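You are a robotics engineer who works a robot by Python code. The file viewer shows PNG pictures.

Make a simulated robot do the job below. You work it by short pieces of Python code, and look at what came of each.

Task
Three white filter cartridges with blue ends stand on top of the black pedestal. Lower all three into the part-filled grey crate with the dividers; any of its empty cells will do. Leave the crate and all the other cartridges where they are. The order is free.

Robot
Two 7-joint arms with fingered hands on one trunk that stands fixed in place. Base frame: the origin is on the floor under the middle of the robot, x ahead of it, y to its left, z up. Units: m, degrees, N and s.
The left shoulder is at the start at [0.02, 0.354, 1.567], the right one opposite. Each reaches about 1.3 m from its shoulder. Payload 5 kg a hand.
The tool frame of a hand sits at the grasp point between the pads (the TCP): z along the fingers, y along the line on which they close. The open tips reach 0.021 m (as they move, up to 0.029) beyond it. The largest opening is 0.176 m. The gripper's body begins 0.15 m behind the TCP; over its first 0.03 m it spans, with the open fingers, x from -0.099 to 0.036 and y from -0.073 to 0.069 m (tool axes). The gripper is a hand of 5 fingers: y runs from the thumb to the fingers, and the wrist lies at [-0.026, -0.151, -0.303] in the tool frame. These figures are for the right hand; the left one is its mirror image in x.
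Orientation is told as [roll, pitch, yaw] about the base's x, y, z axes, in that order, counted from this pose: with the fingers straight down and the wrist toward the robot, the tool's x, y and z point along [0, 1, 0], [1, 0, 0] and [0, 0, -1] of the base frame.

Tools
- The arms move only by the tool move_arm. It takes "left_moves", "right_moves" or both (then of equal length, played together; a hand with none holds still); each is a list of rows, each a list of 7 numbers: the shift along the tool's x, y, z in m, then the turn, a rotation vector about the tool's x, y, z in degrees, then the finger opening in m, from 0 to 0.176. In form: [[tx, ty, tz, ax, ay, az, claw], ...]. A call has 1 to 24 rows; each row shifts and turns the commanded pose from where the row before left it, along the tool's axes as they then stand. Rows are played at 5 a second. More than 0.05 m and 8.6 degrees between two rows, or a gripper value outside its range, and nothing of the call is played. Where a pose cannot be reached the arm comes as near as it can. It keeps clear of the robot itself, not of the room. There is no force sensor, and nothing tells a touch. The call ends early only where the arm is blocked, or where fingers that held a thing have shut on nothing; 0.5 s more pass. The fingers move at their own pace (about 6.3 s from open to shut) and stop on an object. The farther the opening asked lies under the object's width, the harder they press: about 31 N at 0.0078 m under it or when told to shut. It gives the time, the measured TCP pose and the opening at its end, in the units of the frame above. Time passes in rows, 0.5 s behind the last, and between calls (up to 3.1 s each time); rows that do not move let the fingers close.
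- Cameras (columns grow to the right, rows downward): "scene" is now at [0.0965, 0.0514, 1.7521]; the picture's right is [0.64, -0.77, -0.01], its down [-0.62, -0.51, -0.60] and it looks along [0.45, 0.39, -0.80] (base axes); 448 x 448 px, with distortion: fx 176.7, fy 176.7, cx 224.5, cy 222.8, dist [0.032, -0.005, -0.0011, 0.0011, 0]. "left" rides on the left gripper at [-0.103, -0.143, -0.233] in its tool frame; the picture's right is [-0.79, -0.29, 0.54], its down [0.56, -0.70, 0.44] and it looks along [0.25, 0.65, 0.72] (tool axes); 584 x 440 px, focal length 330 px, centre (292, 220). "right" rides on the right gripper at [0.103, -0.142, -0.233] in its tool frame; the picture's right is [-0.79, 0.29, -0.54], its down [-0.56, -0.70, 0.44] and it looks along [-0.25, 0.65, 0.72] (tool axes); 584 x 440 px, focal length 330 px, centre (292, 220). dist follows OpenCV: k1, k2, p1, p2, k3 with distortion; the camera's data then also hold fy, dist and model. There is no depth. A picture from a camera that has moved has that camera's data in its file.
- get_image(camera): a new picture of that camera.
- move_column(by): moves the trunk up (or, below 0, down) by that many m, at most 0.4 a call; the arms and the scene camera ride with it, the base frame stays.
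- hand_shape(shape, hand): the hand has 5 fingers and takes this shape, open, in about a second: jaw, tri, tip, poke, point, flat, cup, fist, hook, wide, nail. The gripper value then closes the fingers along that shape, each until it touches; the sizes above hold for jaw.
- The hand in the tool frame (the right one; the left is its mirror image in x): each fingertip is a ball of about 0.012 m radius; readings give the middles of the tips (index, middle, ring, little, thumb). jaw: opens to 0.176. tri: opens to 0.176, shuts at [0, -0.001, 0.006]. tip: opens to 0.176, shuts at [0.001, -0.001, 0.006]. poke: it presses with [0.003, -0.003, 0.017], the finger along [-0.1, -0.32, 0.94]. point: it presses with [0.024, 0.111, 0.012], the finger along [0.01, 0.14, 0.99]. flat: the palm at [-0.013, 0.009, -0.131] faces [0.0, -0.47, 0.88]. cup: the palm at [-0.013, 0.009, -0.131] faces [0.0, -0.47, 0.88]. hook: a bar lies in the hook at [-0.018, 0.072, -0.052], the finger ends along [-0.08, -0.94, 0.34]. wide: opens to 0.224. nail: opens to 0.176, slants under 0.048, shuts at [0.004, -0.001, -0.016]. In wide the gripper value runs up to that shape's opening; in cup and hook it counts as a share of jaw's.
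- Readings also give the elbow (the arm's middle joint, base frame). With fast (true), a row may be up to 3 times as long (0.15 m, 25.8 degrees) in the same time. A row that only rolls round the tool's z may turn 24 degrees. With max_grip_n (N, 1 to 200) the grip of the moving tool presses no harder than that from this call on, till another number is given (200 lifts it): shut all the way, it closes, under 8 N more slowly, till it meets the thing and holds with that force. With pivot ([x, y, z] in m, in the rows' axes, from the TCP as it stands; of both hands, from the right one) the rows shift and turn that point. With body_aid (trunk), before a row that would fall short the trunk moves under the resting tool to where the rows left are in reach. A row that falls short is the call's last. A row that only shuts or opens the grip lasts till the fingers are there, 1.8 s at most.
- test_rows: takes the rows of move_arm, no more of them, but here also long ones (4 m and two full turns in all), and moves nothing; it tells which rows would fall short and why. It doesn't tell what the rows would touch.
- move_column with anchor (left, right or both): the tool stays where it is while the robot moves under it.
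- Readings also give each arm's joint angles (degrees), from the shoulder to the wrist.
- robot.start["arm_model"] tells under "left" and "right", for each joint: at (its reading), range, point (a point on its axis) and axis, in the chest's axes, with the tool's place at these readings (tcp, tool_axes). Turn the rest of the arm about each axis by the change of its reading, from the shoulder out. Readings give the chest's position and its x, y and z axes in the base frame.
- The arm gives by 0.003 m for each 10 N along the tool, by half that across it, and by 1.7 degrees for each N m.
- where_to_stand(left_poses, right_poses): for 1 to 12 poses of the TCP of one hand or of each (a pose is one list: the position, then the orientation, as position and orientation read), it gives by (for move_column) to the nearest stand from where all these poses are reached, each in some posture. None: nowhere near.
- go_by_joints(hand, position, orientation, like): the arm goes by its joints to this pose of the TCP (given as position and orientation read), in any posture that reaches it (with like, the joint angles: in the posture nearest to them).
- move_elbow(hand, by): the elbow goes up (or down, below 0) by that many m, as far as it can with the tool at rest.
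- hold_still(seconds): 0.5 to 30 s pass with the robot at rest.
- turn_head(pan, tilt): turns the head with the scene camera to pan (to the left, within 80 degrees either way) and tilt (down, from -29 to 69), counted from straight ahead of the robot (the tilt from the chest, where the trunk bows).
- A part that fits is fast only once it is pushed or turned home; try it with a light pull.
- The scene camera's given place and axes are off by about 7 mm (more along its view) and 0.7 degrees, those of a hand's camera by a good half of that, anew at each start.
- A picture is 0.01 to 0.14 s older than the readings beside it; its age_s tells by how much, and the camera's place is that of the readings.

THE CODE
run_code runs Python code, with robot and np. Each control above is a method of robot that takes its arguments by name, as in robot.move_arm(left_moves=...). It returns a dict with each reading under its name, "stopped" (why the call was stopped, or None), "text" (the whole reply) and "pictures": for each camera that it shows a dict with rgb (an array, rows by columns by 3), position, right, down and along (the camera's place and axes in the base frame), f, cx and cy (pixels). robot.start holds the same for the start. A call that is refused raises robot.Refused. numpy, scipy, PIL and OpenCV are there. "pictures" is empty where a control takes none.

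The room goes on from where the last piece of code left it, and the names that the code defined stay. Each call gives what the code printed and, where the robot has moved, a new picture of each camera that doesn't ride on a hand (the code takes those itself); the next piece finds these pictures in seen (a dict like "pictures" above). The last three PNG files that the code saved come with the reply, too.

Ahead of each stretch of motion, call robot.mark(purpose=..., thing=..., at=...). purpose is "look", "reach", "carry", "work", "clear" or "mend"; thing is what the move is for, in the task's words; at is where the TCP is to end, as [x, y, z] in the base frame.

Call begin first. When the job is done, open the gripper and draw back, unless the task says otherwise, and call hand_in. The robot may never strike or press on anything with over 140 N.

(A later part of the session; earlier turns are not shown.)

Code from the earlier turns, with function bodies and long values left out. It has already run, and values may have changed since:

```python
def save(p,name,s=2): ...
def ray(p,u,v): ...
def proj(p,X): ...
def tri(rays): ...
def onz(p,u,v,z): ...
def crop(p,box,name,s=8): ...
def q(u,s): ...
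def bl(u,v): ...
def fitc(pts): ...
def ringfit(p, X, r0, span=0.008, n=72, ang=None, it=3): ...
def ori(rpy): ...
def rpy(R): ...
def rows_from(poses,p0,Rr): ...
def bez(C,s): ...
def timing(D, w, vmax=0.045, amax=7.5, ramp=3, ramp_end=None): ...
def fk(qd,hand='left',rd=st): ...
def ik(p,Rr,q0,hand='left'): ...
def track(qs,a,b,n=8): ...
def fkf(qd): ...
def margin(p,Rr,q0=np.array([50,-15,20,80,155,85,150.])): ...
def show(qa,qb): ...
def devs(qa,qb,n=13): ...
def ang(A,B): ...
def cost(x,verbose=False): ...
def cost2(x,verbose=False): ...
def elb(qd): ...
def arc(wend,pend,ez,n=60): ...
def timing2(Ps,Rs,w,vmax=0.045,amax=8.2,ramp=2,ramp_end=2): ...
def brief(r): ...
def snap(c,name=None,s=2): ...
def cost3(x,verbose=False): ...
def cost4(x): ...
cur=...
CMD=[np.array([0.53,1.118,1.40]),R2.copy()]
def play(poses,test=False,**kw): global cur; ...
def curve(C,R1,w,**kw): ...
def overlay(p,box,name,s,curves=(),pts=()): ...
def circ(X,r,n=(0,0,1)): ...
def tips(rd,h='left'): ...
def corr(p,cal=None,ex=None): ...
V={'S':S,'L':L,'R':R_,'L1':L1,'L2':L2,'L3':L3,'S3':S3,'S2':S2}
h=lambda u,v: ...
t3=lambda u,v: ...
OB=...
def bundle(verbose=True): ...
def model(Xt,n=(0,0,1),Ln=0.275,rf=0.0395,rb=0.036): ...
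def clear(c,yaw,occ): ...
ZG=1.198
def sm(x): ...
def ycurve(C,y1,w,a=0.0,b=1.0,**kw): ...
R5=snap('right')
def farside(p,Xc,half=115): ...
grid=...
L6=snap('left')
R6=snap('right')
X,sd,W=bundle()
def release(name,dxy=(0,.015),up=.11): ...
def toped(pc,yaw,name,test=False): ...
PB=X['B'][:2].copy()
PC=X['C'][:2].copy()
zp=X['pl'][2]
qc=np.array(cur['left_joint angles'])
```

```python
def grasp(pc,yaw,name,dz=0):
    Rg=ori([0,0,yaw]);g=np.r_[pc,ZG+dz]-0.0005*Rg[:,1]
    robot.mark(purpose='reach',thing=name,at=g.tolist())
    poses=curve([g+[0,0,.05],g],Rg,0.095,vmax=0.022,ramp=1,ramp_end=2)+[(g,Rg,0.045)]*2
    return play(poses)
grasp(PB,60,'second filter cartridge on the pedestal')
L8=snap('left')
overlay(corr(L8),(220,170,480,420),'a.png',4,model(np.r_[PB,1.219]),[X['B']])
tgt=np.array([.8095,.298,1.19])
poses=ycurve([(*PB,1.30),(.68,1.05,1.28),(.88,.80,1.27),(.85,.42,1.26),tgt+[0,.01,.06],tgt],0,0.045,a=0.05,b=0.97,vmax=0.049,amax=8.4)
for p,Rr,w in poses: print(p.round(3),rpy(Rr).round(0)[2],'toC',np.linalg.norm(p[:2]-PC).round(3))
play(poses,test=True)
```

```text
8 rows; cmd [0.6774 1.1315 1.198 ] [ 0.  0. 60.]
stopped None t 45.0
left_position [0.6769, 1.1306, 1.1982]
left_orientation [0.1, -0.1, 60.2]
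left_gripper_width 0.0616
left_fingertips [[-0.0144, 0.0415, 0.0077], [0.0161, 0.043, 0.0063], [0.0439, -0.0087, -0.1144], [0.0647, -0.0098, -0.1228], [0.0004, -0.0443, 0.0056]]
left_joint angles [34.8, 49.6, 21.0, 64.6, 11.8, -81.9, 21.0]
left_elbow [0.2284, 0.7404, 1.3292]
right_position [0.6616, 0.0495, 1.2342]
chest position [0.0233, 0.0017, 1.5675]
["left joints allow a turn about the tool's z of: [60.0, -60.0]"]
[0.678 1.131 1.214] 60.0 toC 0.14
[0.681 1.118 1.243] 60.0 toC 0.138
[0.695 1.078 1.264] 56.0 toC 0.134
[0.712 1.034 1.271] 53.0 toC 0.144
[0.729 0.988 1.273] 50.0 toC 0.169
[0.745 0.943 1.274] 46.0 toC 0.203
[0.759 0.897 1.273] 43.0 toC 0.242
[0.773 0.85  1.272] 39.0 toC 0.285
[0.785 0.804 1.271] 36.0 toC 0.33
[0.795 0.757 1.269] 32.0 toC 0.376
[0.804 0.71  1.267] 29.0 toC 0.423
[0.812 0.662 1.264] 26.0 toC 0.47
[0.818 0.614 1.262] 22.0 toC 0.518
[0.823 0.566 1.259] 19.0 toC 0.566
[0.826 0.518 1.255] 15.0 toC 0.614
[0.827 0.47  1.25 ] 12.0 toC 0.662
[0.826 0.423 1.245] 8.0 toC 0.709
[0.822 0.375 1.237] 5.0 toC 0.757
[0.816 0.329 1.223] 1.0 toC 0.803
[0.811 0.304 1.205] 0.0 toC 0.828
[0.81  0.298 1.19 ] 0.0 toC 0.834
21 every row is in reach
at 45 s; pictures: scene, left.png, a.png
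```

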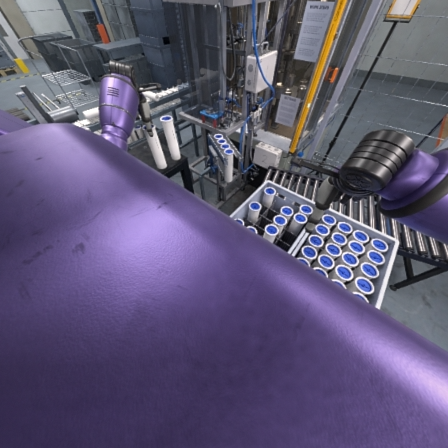

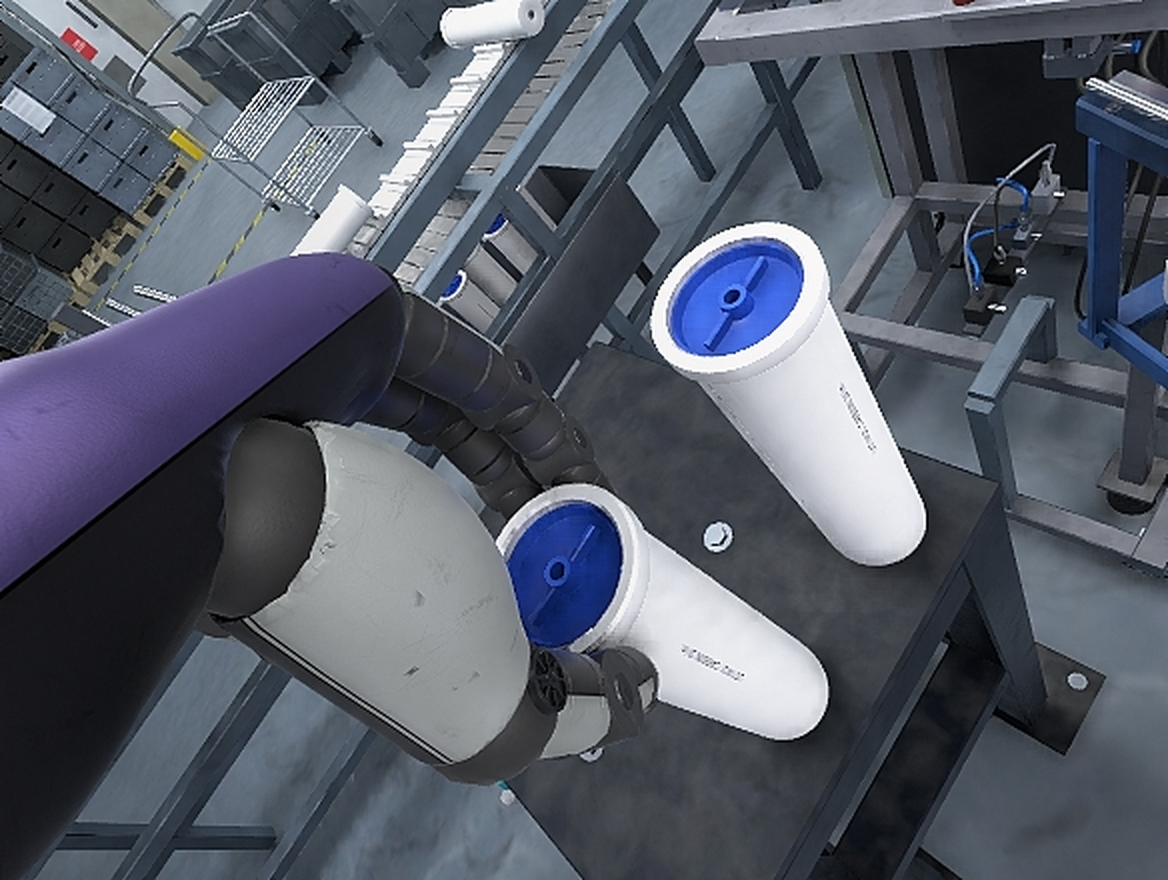

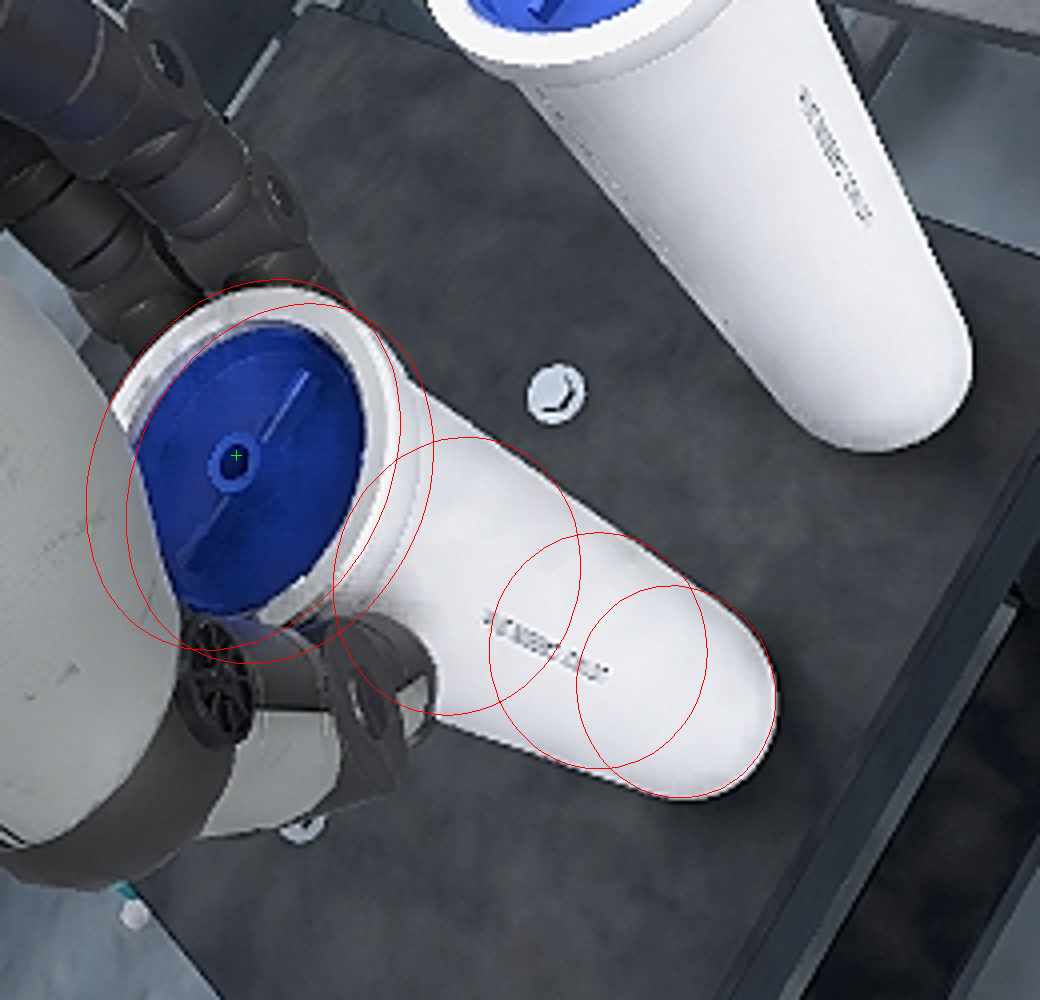

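```python
robot.mark(purpose='carry',thing='second filter cartridge into an empty cell of the grey crate',at=[.8095,.298,.871])
play(poses)
L9=snap('left');R9=snap('right')
def held(rd):
    Rm=ori(rd['left_orientation']);return np.array(rd['left_position'])+Rm@[0,0,-.0215]
Xh=held(cur);print(Xh)
overlay(corr(L9),(220,200,584,440),'a.png',3,model(Xh+[0,0,.001])+grid,[Xh])
overlay(corr(R9),(0,0,270,330),'b.png',3,model(Xh+[0,0,.001])+grid,[Xh])
```

```text
21 rows; cmd [0.8095 0.298  1.19  ] [0. 0. 0.]
stopped None t 50.3
left_position [0.8092, 0.2993, 1.1877]
left_orientation [0.0, 0.3, -0.1]
left_gripper_width 0.0613
left_fingertips [[-0.0144, 0.0415, 0.0077], [0.0154, 0.0421, 0.0073], [0.0431, -0.0071, -0.1144], [0.0647, -0.0098, -0.1228], [-0.0015, -0.0436, 0.0052]]
left_joint angles [35.5, 15.4, -16.4, 108.3, 14.4, -101.4, 20.5]
left_elbow [0.3297, 0.4769, 1.1928]
right_position [0.6616, 0.0491, 1.2343]
chest position [0.023, 0.0001, 1.5668]
["left joints allow a turn about the tool's z of: [200.0, -70.0]"]
[0.8093 0.2993 1.2092]
at 50 s; pictures: scene, right.png, a.png, b.png
```

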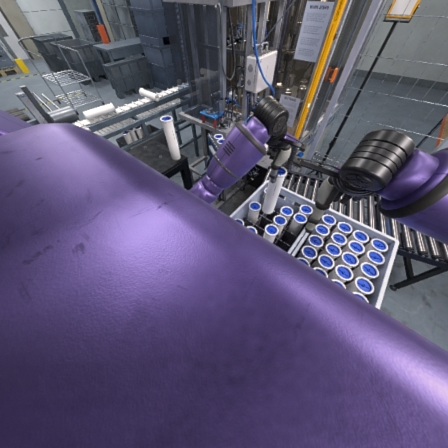

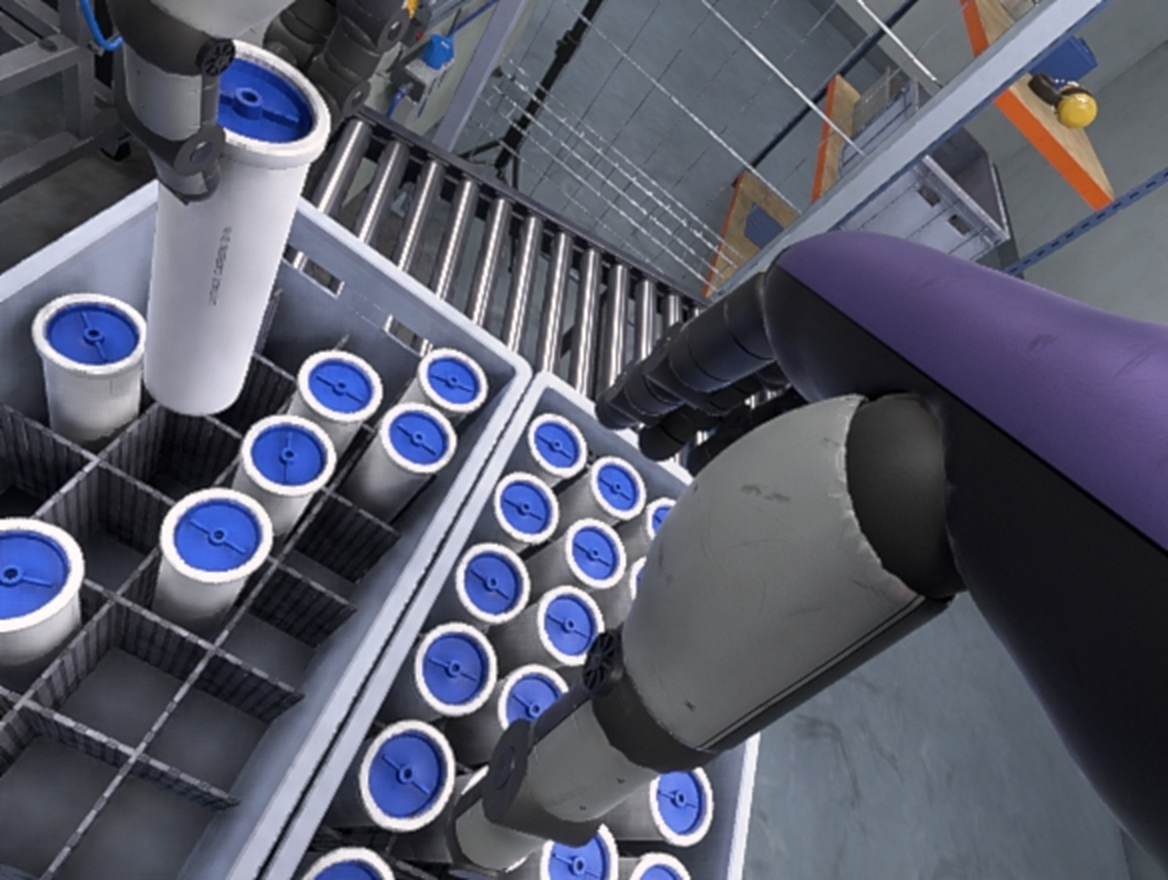

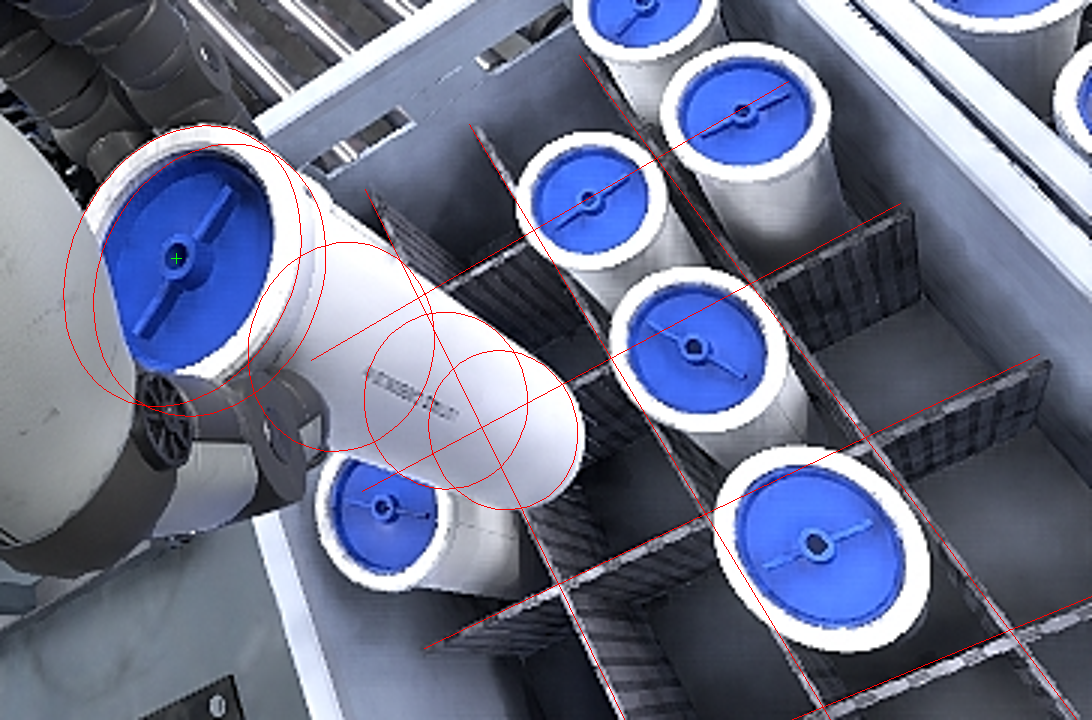

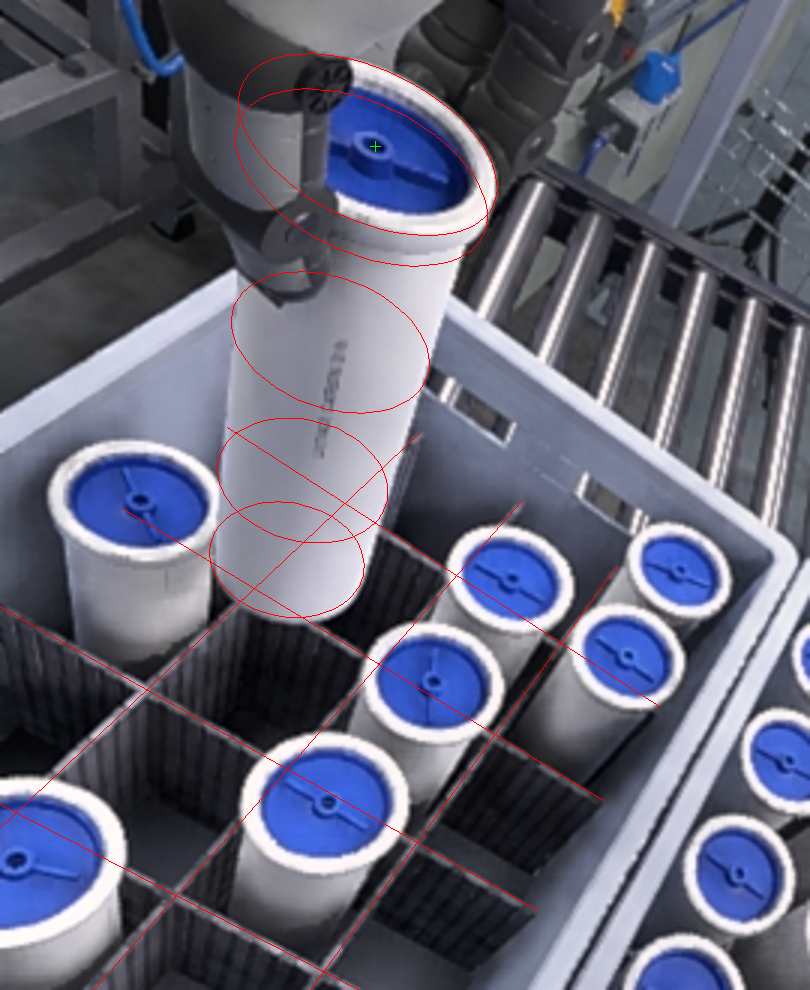

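```python
g=np.array([.809,.2968,.870])
robot.mark(purpose='carry',thing='second filter cartridge into an empty cell of the grey crate',at=g.tolist())
play(ycurve([g+[0,0,.29],g+[0,0,.24],g+[0,0,.15],g],0,0.045,vmax=0.028,ramp=2,ramp_end=5))
L10=snap('left');R10=snap('right')
```

```text
15 rows; cmd [0.809  0.2968 0.87  ] [0. 0. 0.]
stopped None t 53.7
left_position [0.8107, 0.2969, 0.8702]
left_orientation [-0.1, 0.3, -0.1]
left_gripper_width 0.0613
left_fingertips [[-0.0144, 0.0415, 0.0077], [0.0154, 0.0421, 0.0073], [0.0431, -0.0071, -0.1144], [0.0647, -0.0098, -0.1228], [-0.0015, -0.0436, 0.0052]]
left_joint angles [18.7, 14.2, -19.7, 89.8, 6.9, -67.3, 20.7]
left_elbow [0.2083, 0.4602, 1.1181]
right_position [0.6614, 0.0491, 1.2344]
chest position [0.0227, 0.0002, 1.5668]
["left joints allow a turn about the tool's z of: [110.0, -120.0]"]
at 54 s; pictures: scene, left.png, right.png
```

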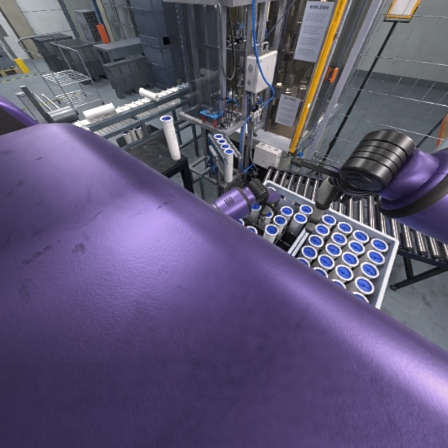

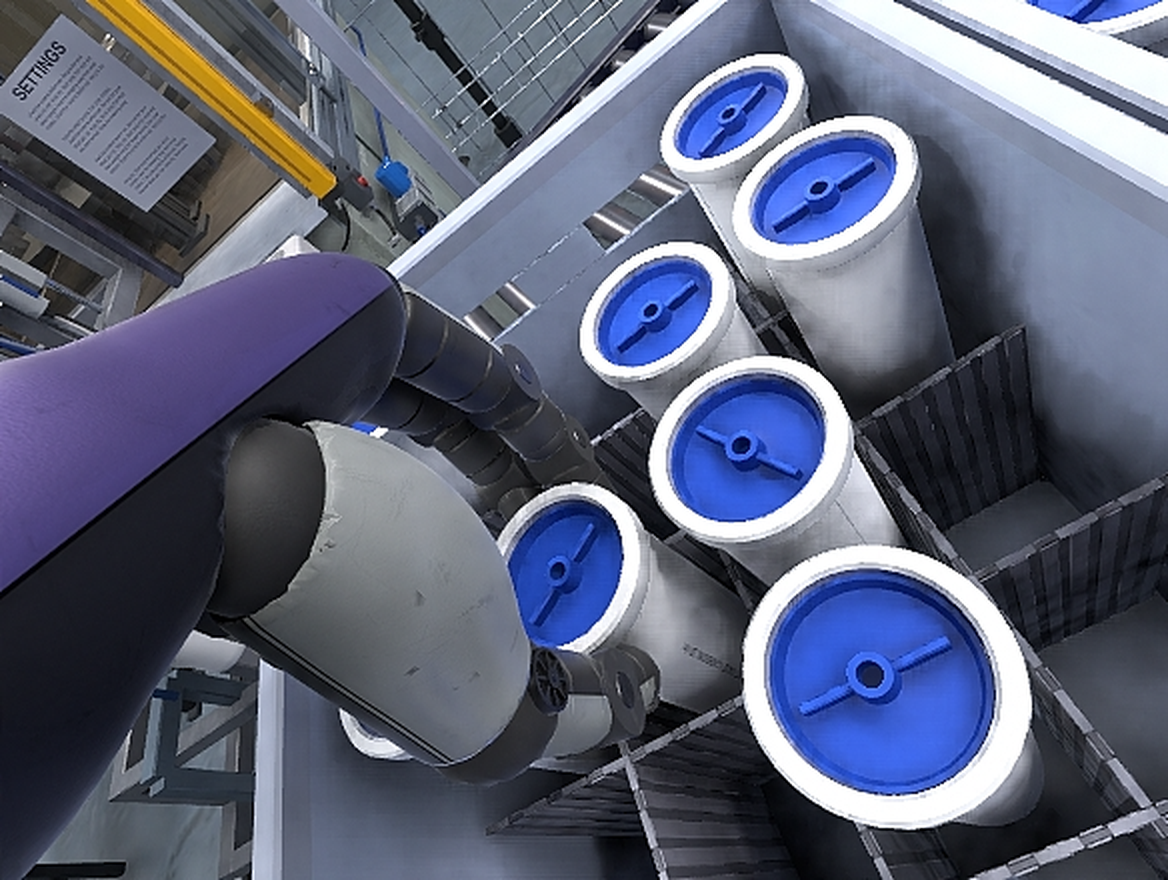

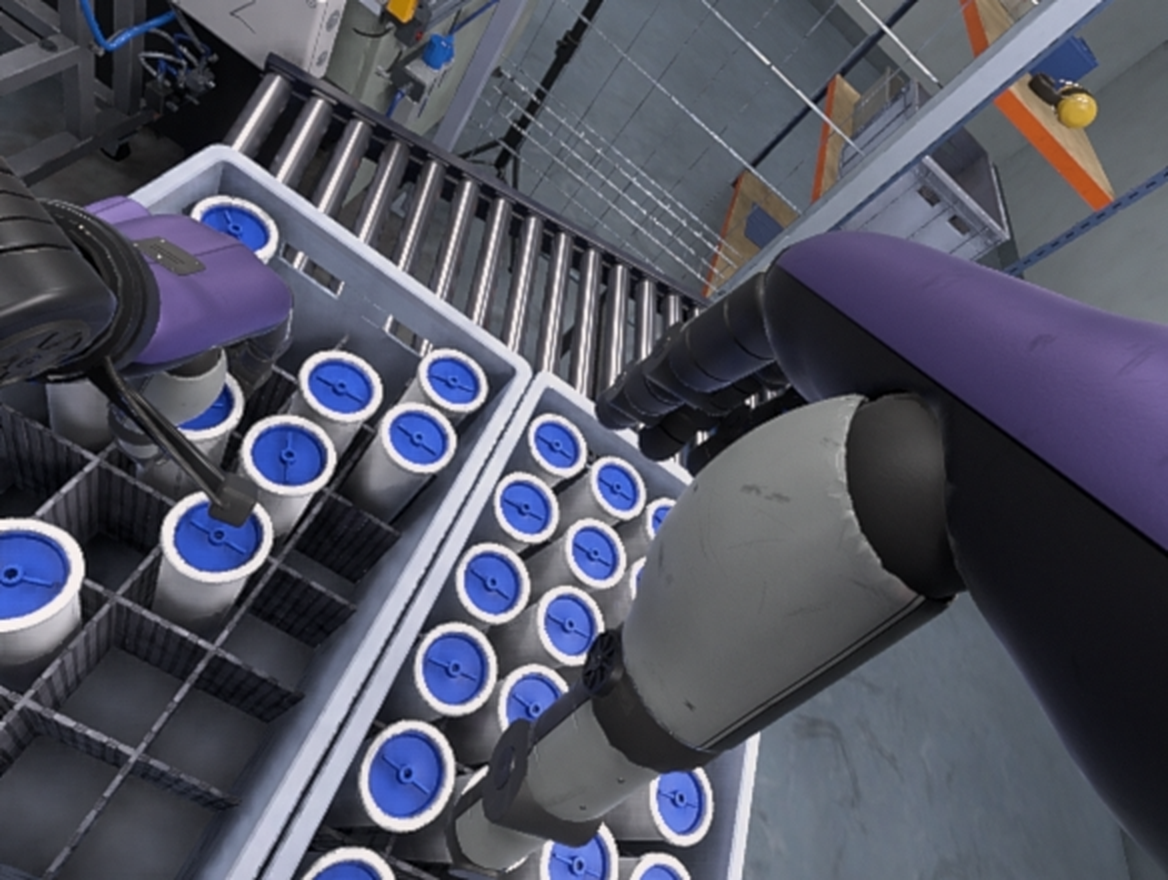

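```python
release('second filter cartridge',dxy=(.005,.012))
R11=snap('right')
def pathC(yaw):
    e=np.r_[PC,1.275]-0.0005*ori([0,0,yaw])[:,1];s=CMD[0]
    return ycurve([s+[.04,.06,.17],e+[.10,-.35,.06],e+[.01,-.06,.035],e],yaw,0.105,vmax=0.049,amax=8.4,ramp=1)
for yaw in (50,55,60):
    ps=pathC(yaw);print(yaw);play(ps+[(np.r_[PC,ZG],ori([0,0,yaw]),.1)],test=True)
qq=np.array(cur['left_joint angles'])
for p,Rr,w in pathC(55):
    qq,e=ik(p,Rr,qq);E=elb(qq);print(p.round(2),qq.round(0),E.round(2),'plate',np.linalg.norm(E-[.183,.787,1.236]).round(2))
```

```text
5 rows; cmd [0.814  0.3088 0.98  ] [0. 0. 0.]
stopped None t 56.0
left_position [0.8169, 0.3074, 0.981]
left_orientation [-0.1, -0.1, 0.1]
left_gripper_width 0.0883
left_fingertips [[-0.0147, 0.0562, 0.0069], [0.0148, 0.0556, 0.0069], [0.0438, -0.0117, -0.0969], [0.064, -0.0142, -0.1078], [0.0006, -0.058, 0.0052]]
left_joint angles [22.6, 16.1, -18.3, 98.4, 10.1, -78.7, 20.4]
left_elbow [0.2359, 0.4804, 1.1351]
right_position [0.6612, 0.0491, 1.2343]
chest position [0.022, 0.0, 1.5676]
["left joints allow a turn about the tool's z of: [130.0, -110.0]"]
50
22 every row is in reach
55
22 every row is in reach
60
22 every row is in reach
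[0.82 0.32 1.  ] [ 25.  16. -18.  96.  10. -80.  20.] [0.26 0.48 1.14] plate 0.33
[0.83 0.34 1.04] [ 27.  17. -16.  97.  11. -84.  21.] [0.27 0.49 1.16] plate 0.32
[0.84 0.38 1.07] [ 30.  18. -14.  97.  11. -87.  22.] [0.29 0.5  1.17] plate 0.31
[0.84 0.41 1.1 ] [ 32.  19. -12.  97.  12. -89.  22.] [0.3  0.51 1.18] plate 0.3
[0.85 0.45 1.13] [ 34.  21. -10.  96.  13. -91.  22.] [0.31 0.53 1.2 ] plate 0.29
[0.86 0.49 1.16] [ 35.  23.  -8.  95.  13. -92.  22.] [0.32 0.54 1.21] plate 0.28
[0.86 0.54 1.18] [ 37.  24.  -6.  94.  14. -94.  22.] [0.33 0.56 1.23] plate 0.27
[0.86 0.58 1.2 ] [ 39.  26.  -5.  92.  14. -94.  21.] [0.33 0.57 1.24] plate 0.26
[0.87 0.62 1.22] [ 41.  28.  -3.  89.  14. -95.  21.] [0.34 0.59 1.26] plate 0.25
[0.87 0.67 1.23] [ 43.  30.  -2.  86.  14. -94.  20.] [0.34 0.6  1.27] plate 0.25
[0.87 0.71 1.25] [ 45.  32.  -1.  83.  14. -94.  20.] [0.34 0.62 1.29] plate 0.24
[0.87 0.76 1.26] [ 46.  34.   0.  80.  14. -93.  19.] [0.35 0.63 1.31] plate 0.24
[0.86 0.81 1.27] [ 49.  36.   1.  76.  14. -92.  19.] [0.35 0.65 1.33] plate 0.24
[0.86 0.85 1.28] [ 51.  37.   2.  71.  13. -90.  18.] [0.35 0.66 1.34] plate 0.24
[0.86 0.9  1.29] [ 53.  39.   2.  66.  12. -88.  18.] [0.35 0.67 1.36] plate 0.24
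[0.85 0.95 1.29] [ 56.  41.   2.  60.  11. -86.  17.] [0.35 0.68 1.39] plate 0.25
[0.84 0.99 1.3 ] [ 59.  42.   1.  53.  10. -83.  16.] [0.36 0.69 1.41] plate 0.26
[0.84 1.04 1.29] [ 64.  44.   1.  45.   9. -79.  16.] [0.36 0.7  1.44] plate 0.28
[0.83 1.09 1.29] [ 69.  45.  -1.  35.   7. -73.  15.] [0.36 0.71 1.47] plate 0.31
[0.82 1.12 1.28] [ 75.  45.  -2.  25.   5. -68.  14.] [0.37 0.71 1.51] plate 0.34
[0.82 1.13 1.27] [ 80.  45.  -4.  16.   3. -63.  14.] [0.37 0.71 1.54] plate 0.37
at 56 s; pictures: scene, right.png
```

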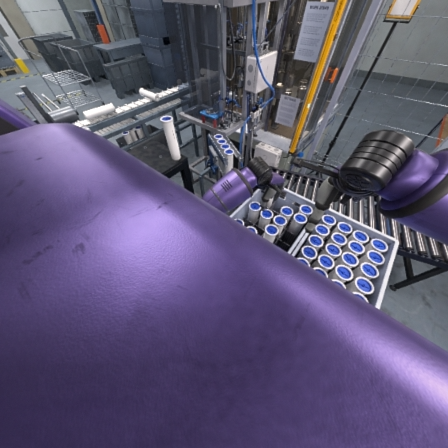

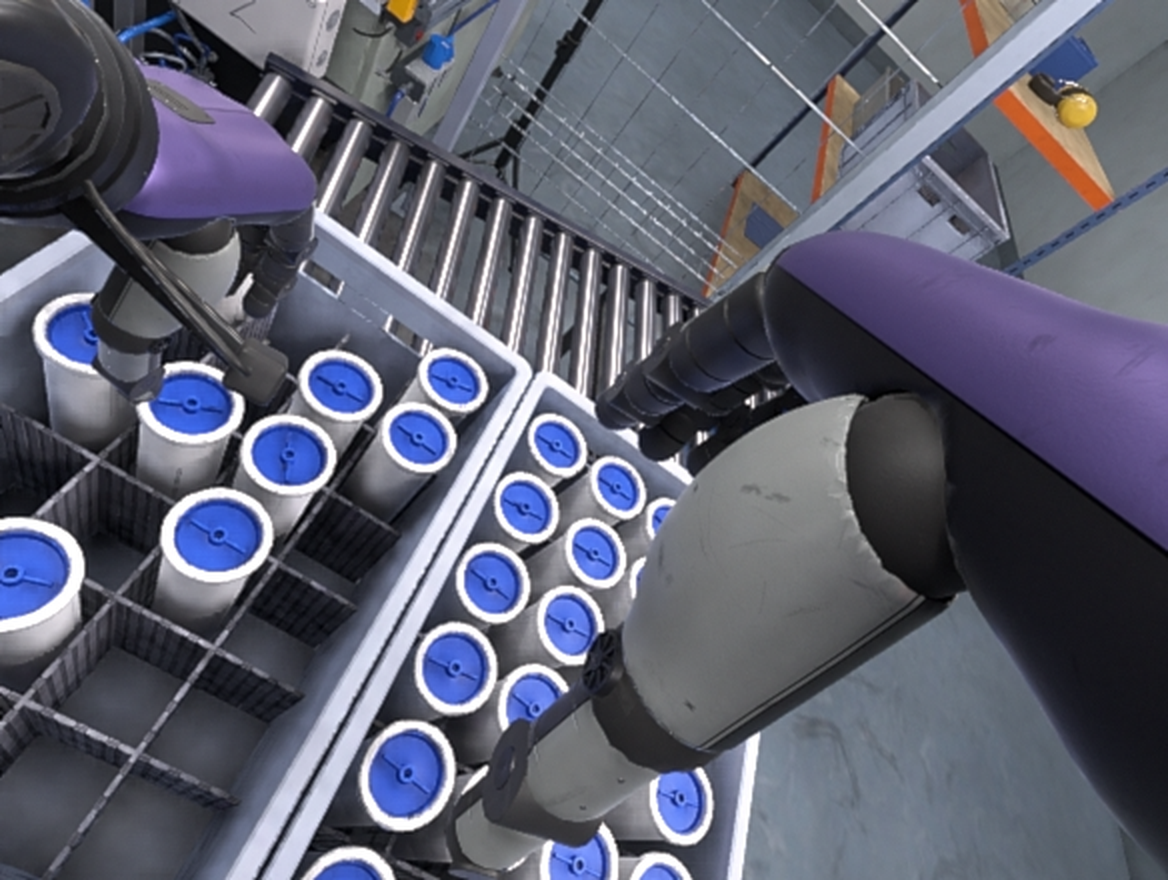

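```python
robot.mark(purpose='reach',thing='third filter cartridge on the pedestal',at=[float(PC[0]),float(PC[1]),ZG])
play(pathC(55))
L12=snap('left')
overlay(corr(L12),(220,170,480,420),'a.png',4,model(np.r_[PC,1.219]),[X['C']])
print('B in crate',onz(corr(R11),*h(191,404),.8913))
```

```text
21 rows; cmd [0.8178 1.1315 1.275 ] [ 0.  0. 55.]
stopped None t 60.7
left_position [0.8171, 1.1316, 1.2766]
left_orientation [-0.3, 1.1, 54.9]
left_gripper_width 0.1021
left_fingertips [[-0.0147, 0.0647, 0.0072], [0.0148, 0.0651, 0.0066], [0.0438, -0.0117, -0.0969], [0.064, -0.0142, -0.1078], [-0.0006, -0.0657, 0.005]]
left_joint angles [73.1, 46.9, 0.2, 27.9, 5.4, -70.1, 13.3]
left_elbow [0.357, 0.717, 1.5033]
right_position [0.6611, 0.0495, 1.2346]
chest position [0.0219, 0.0003, 1.5672]
["left joints allow a turn about the tool's z of: [10.0, -10.0]"]
B in crate [0.806  0.2941 0.8913]
at 61 s; pictures: scene, left.png, a.png
```

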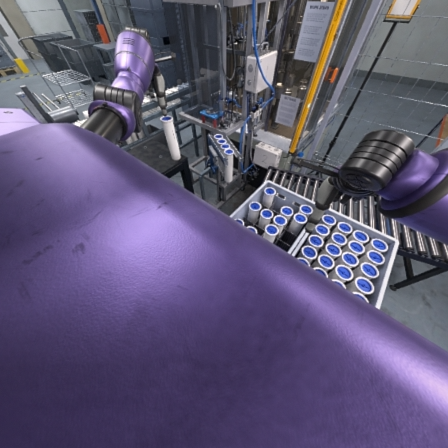

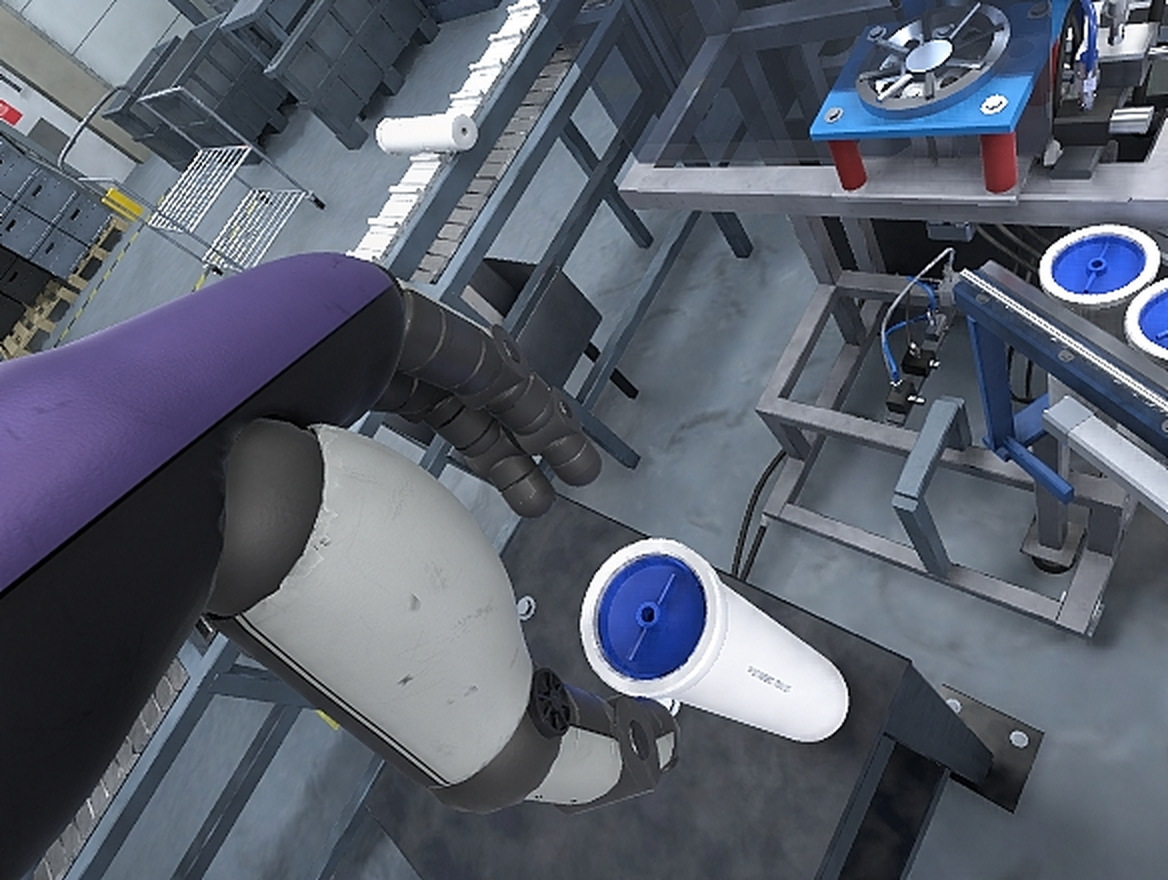

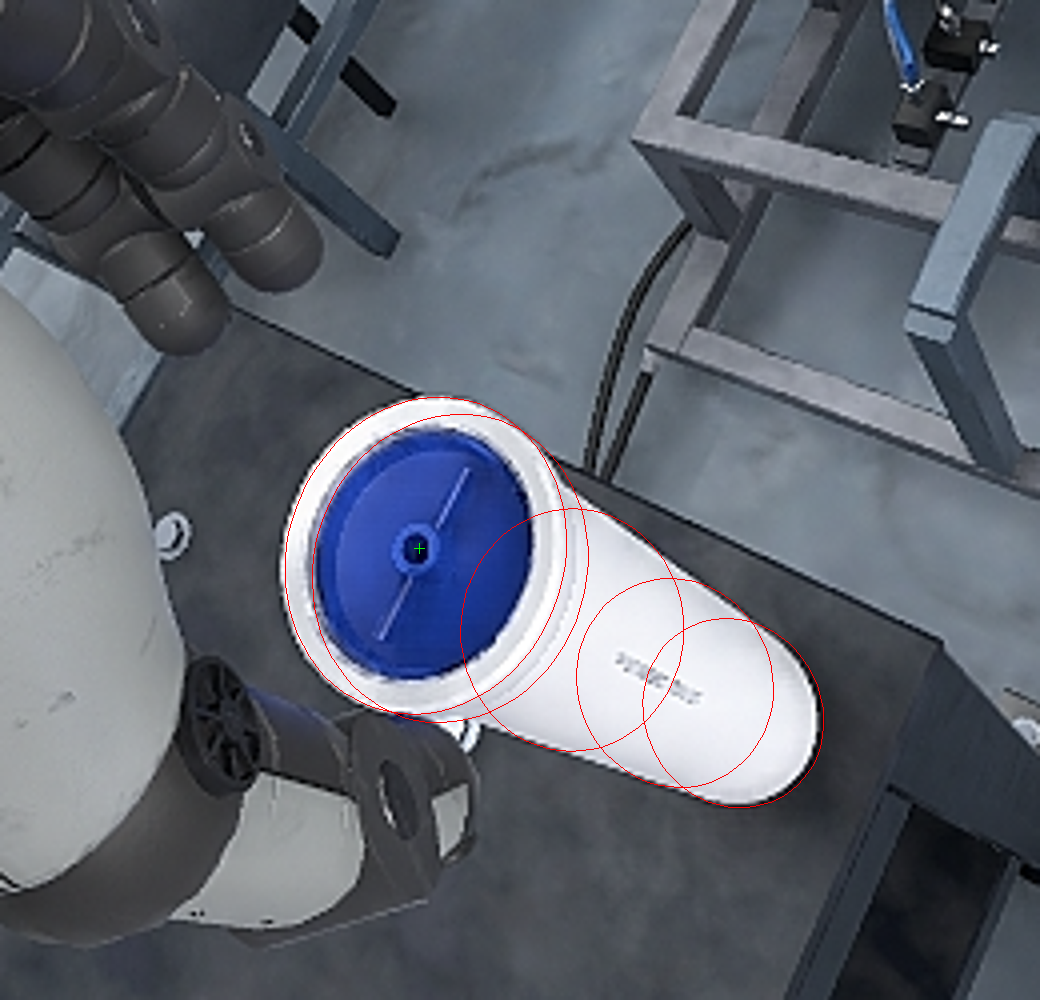

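```python
grasp(PC,55,'third filter cartridge on the pedestal')
L13=snap('left')
overlay(corr(L13),(220,170,480,420),'a.png',4,model(np.r_[PC,1.219]),[X['C']])
tgt=np.array([.904,.298,1.19])
for yaw in (45,35,25,10):
    poses=ycurve([(*PC,1.30),(.82,1.05,1.28),(.90,.80,1.27),(.92,.42,1.26),tgt+[0,.01,.06],tgt],yaw,0.045,a=0.05,b=0.97,vmax=0.049,amax=8.4)
    print(yaw);play(poses+[(tgt-[0,0,.12],ori([0,0,45]),.045),(tgt-[0,0,.32],ori([0,0,45]),.045)],test=True)
```

```text
7 rows; cmd [0.8178 1.1315 1.198 ] [ 0.  0. 55.]
stopped None t 64.4
left_position [0.8157, 1.1313, 1.1976]
left_orientation [0.2, 0.2, 55.1]
left_gripper_width 0.0605
left_fingertips [[-0.0156, 0.0426, 0.0067], [0.015, 0.0424, 0.0076], [0.0437, -0.0088, -0.1139], [0.0654, -0.0097, -0.1235], [-0.0002, -0.0453, 0.0052]]
left_joint angles [64.8, 46.3, 2.4, 29.9, 7.2, -65.3, 15.4]
left_elbow [0.3476, 0.7162, 1.4545]
right_position [0.6615, 0.0493, 1.2342]
chest position [0.0224, 0.0003, 1.5672]
["left joints allow a turn about the tool's z of: [10.0, -10.0]"]
45
23 every row is in reach
35
23 every row is in reach
25
23 every row is in reach
10
23 every row is in reach
at 64 s; pictures: scene, left.png, a.png
```

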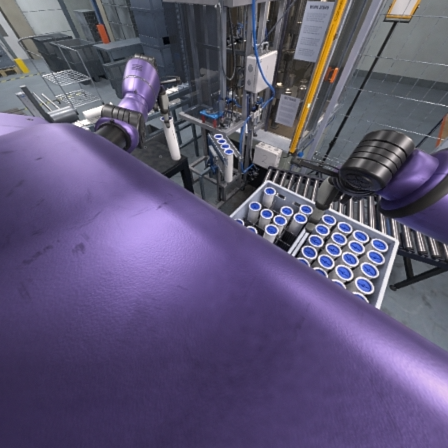

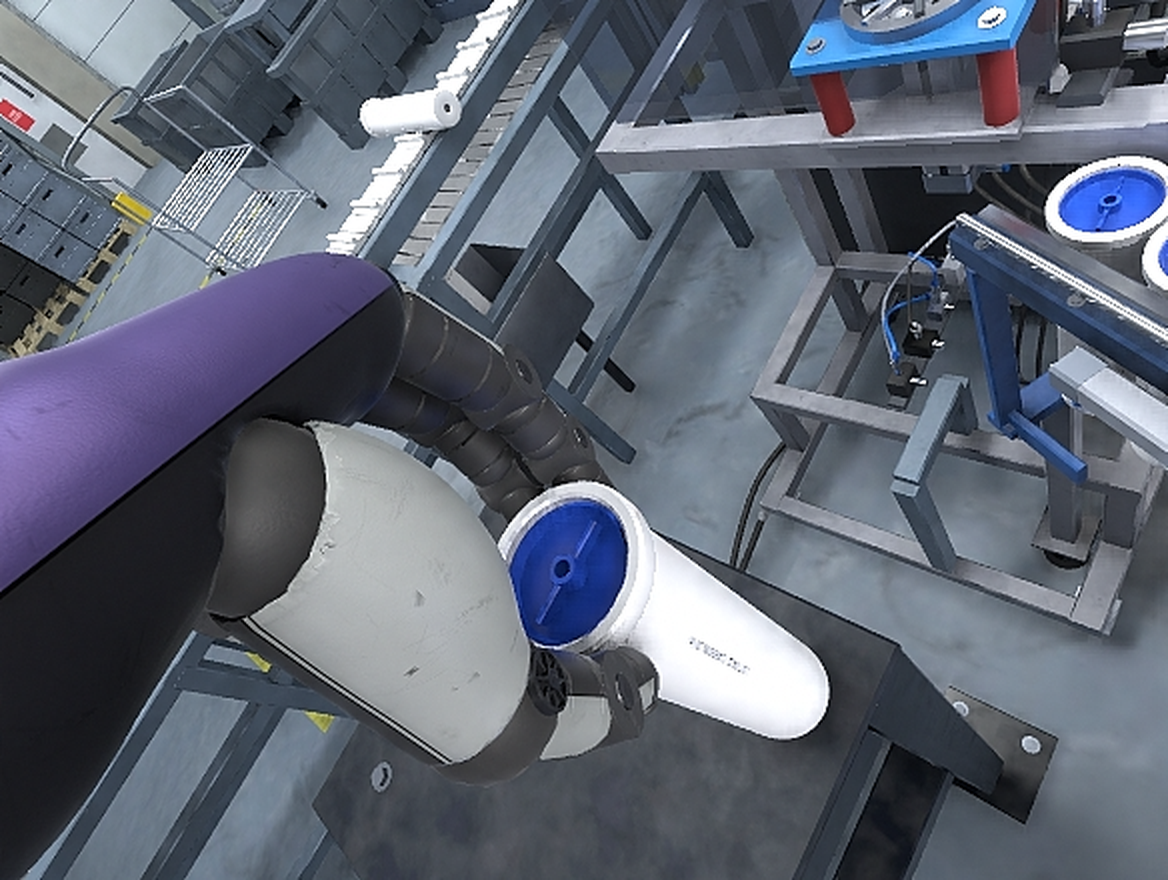

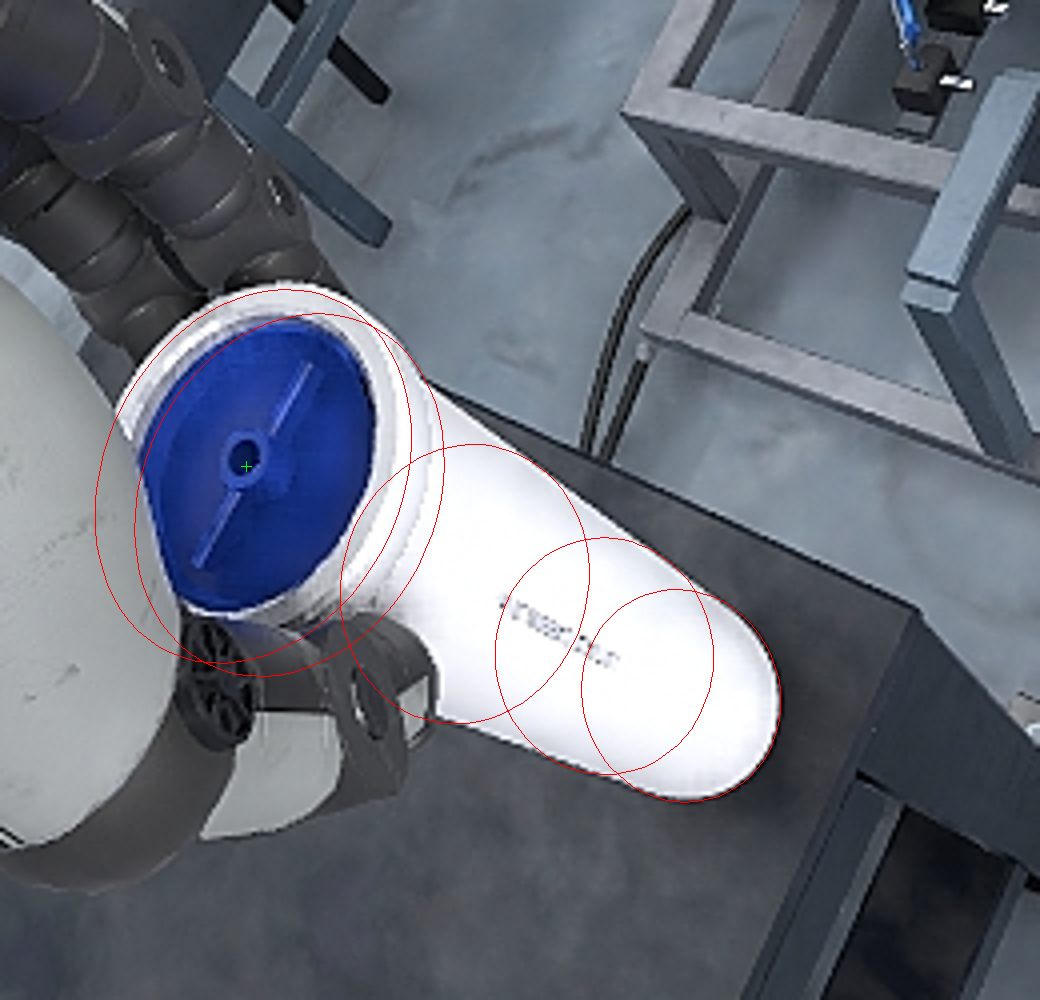

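```python
def intool(p,uv,x):
    rd=p['rd'];Rm=ori(rd['left_orientation']);o,d=ray(corr(p),*uv);o=Rm.T@(o-rd['left_position']);d=Rm.T@d
    return o+d*(x-o[0])/d[0]
for nm,uv in [('DIP',(513,253)),('DIP outer',(533,258)),('PIP',(574,209)),('PIP outer',(597,218)),('tip end',(468,278))]: print(nm,intool(R5,h(*uv),-.024))
for nm,uv in [('thumb IP',(304,92)),('IP outer',(274,85)),('thumb back',(302,160)),('thumb end',(330,181))]: print(nm,intool(R5,h(*uv),-.016))
crop(R5,(125,10,345,160),'a.png',6)
crop(R9,(40,0,200,120),'b.png',7)
print(X['c00'],X['c12'],onz(corr(L10),*h(652,311),.8913))
```

```text
DIP [-0.024   0.0557 -0.0179]
DIP outer [-0.024   0.0662 -0.0215]
PIP [-0.024   0.0677 -0.0613]
PIP outer [-0.024   0.08   -0.0638]
tip end [-0.024   0.0433  0.0136]
thumb IP [-0.016  -0.0631 -0.0356]
IP outer [-0.016  -0.0755 -0.0308]
thumb back [-0.016  -0.0556  0.0007]
thumb end [-0.016  -0.0405  0.0044]
[0.9947 0.3837 0.8912] [0.9061 0.2094 0.8912] [0.9055 0.2082 0.8913]
at 64 s; pictures: a.png, b.png
```

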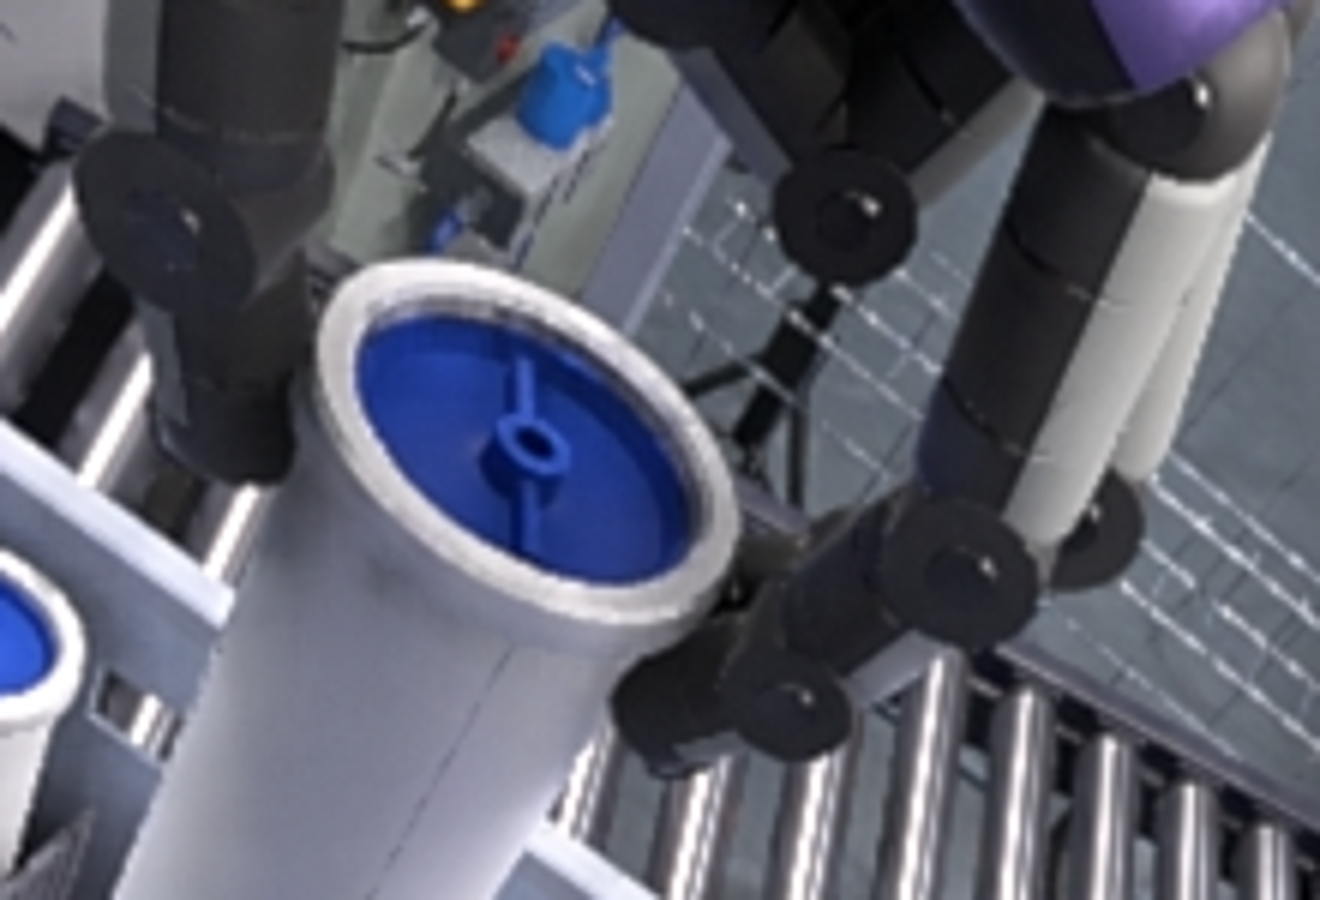

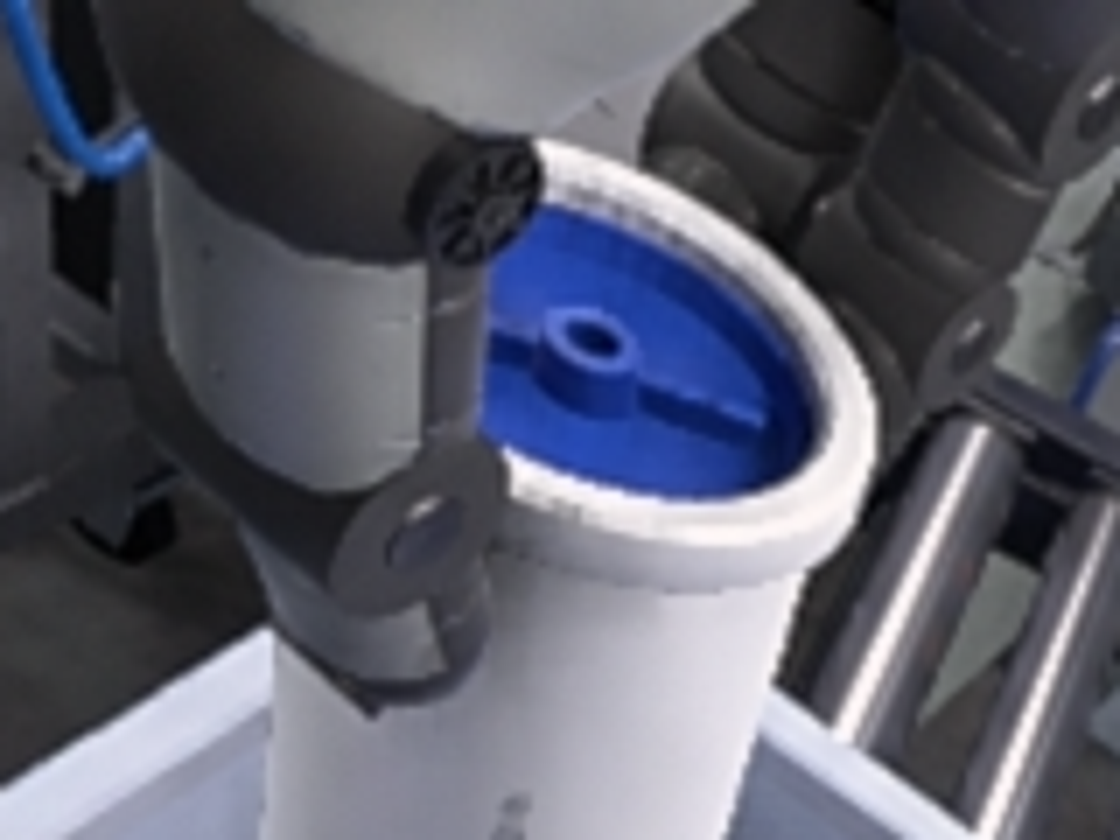

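```python
tgt=np.array([.904,.297,1.19])
robot.mark(purpose='carry',thing='third filter cartridge into an empty cell of the grey crate',at=[.904,.297,.870])
play(ycurve([(*PC,1.30),(.82,1.05,1.28),(.87,.80,1.27),(.905,.42,1.26),tgt+[0,.01,.06],tgt],45,0.045,a=0.05,b=0.97,vmax=0.047,amax=8.4))
L14=snap('left');R14=snap('right')
Xh=held(cur);print(Xh)
overlay(corr(L14),(220,200,584,440),'a.png',3,model(Xh+[0,0,.001])+grid,[Xh])
overlay(corr(R14),(0,0,270,330),'b.png',3,model(Xh+[0,0,.001])+grid,[Xh])
```

```text
22 rows; cmd [0.904 0.297 1.19 ] [ 0.  0. 45.]
stopped None t 70.1
left_position [0.9075, 0.2994, 1.1907]
left_orientation [0.1, 0.1, 45.1]
left_gripper_width 0.0607
left_fingertips [[-0.015, 0.0431, 0.0066], [0.015, 0.0424, 0.0076], [0.0442, -0.0072, -0.1134], [0.0654, -0.0097, -0.1235], [-0.0007, -0.0444, 0.0047]]
left_joint angles [47.6, 5.0, -23.2, 85.3, -12.7, -109.3, 55.3]
left_elbow [0.4133, 0.3842, 1.2584]
right_position [0.6616, 0.0493, 1.2343]
chest position [0.024, 0.001, 1.5665]
["left joints allow a turn about the tool's z of: [150.0, -50.0]"]
[0.9076 0.2994 1.2122]
at 70 s; pictures: scene, right.png, a.png, b.png
```

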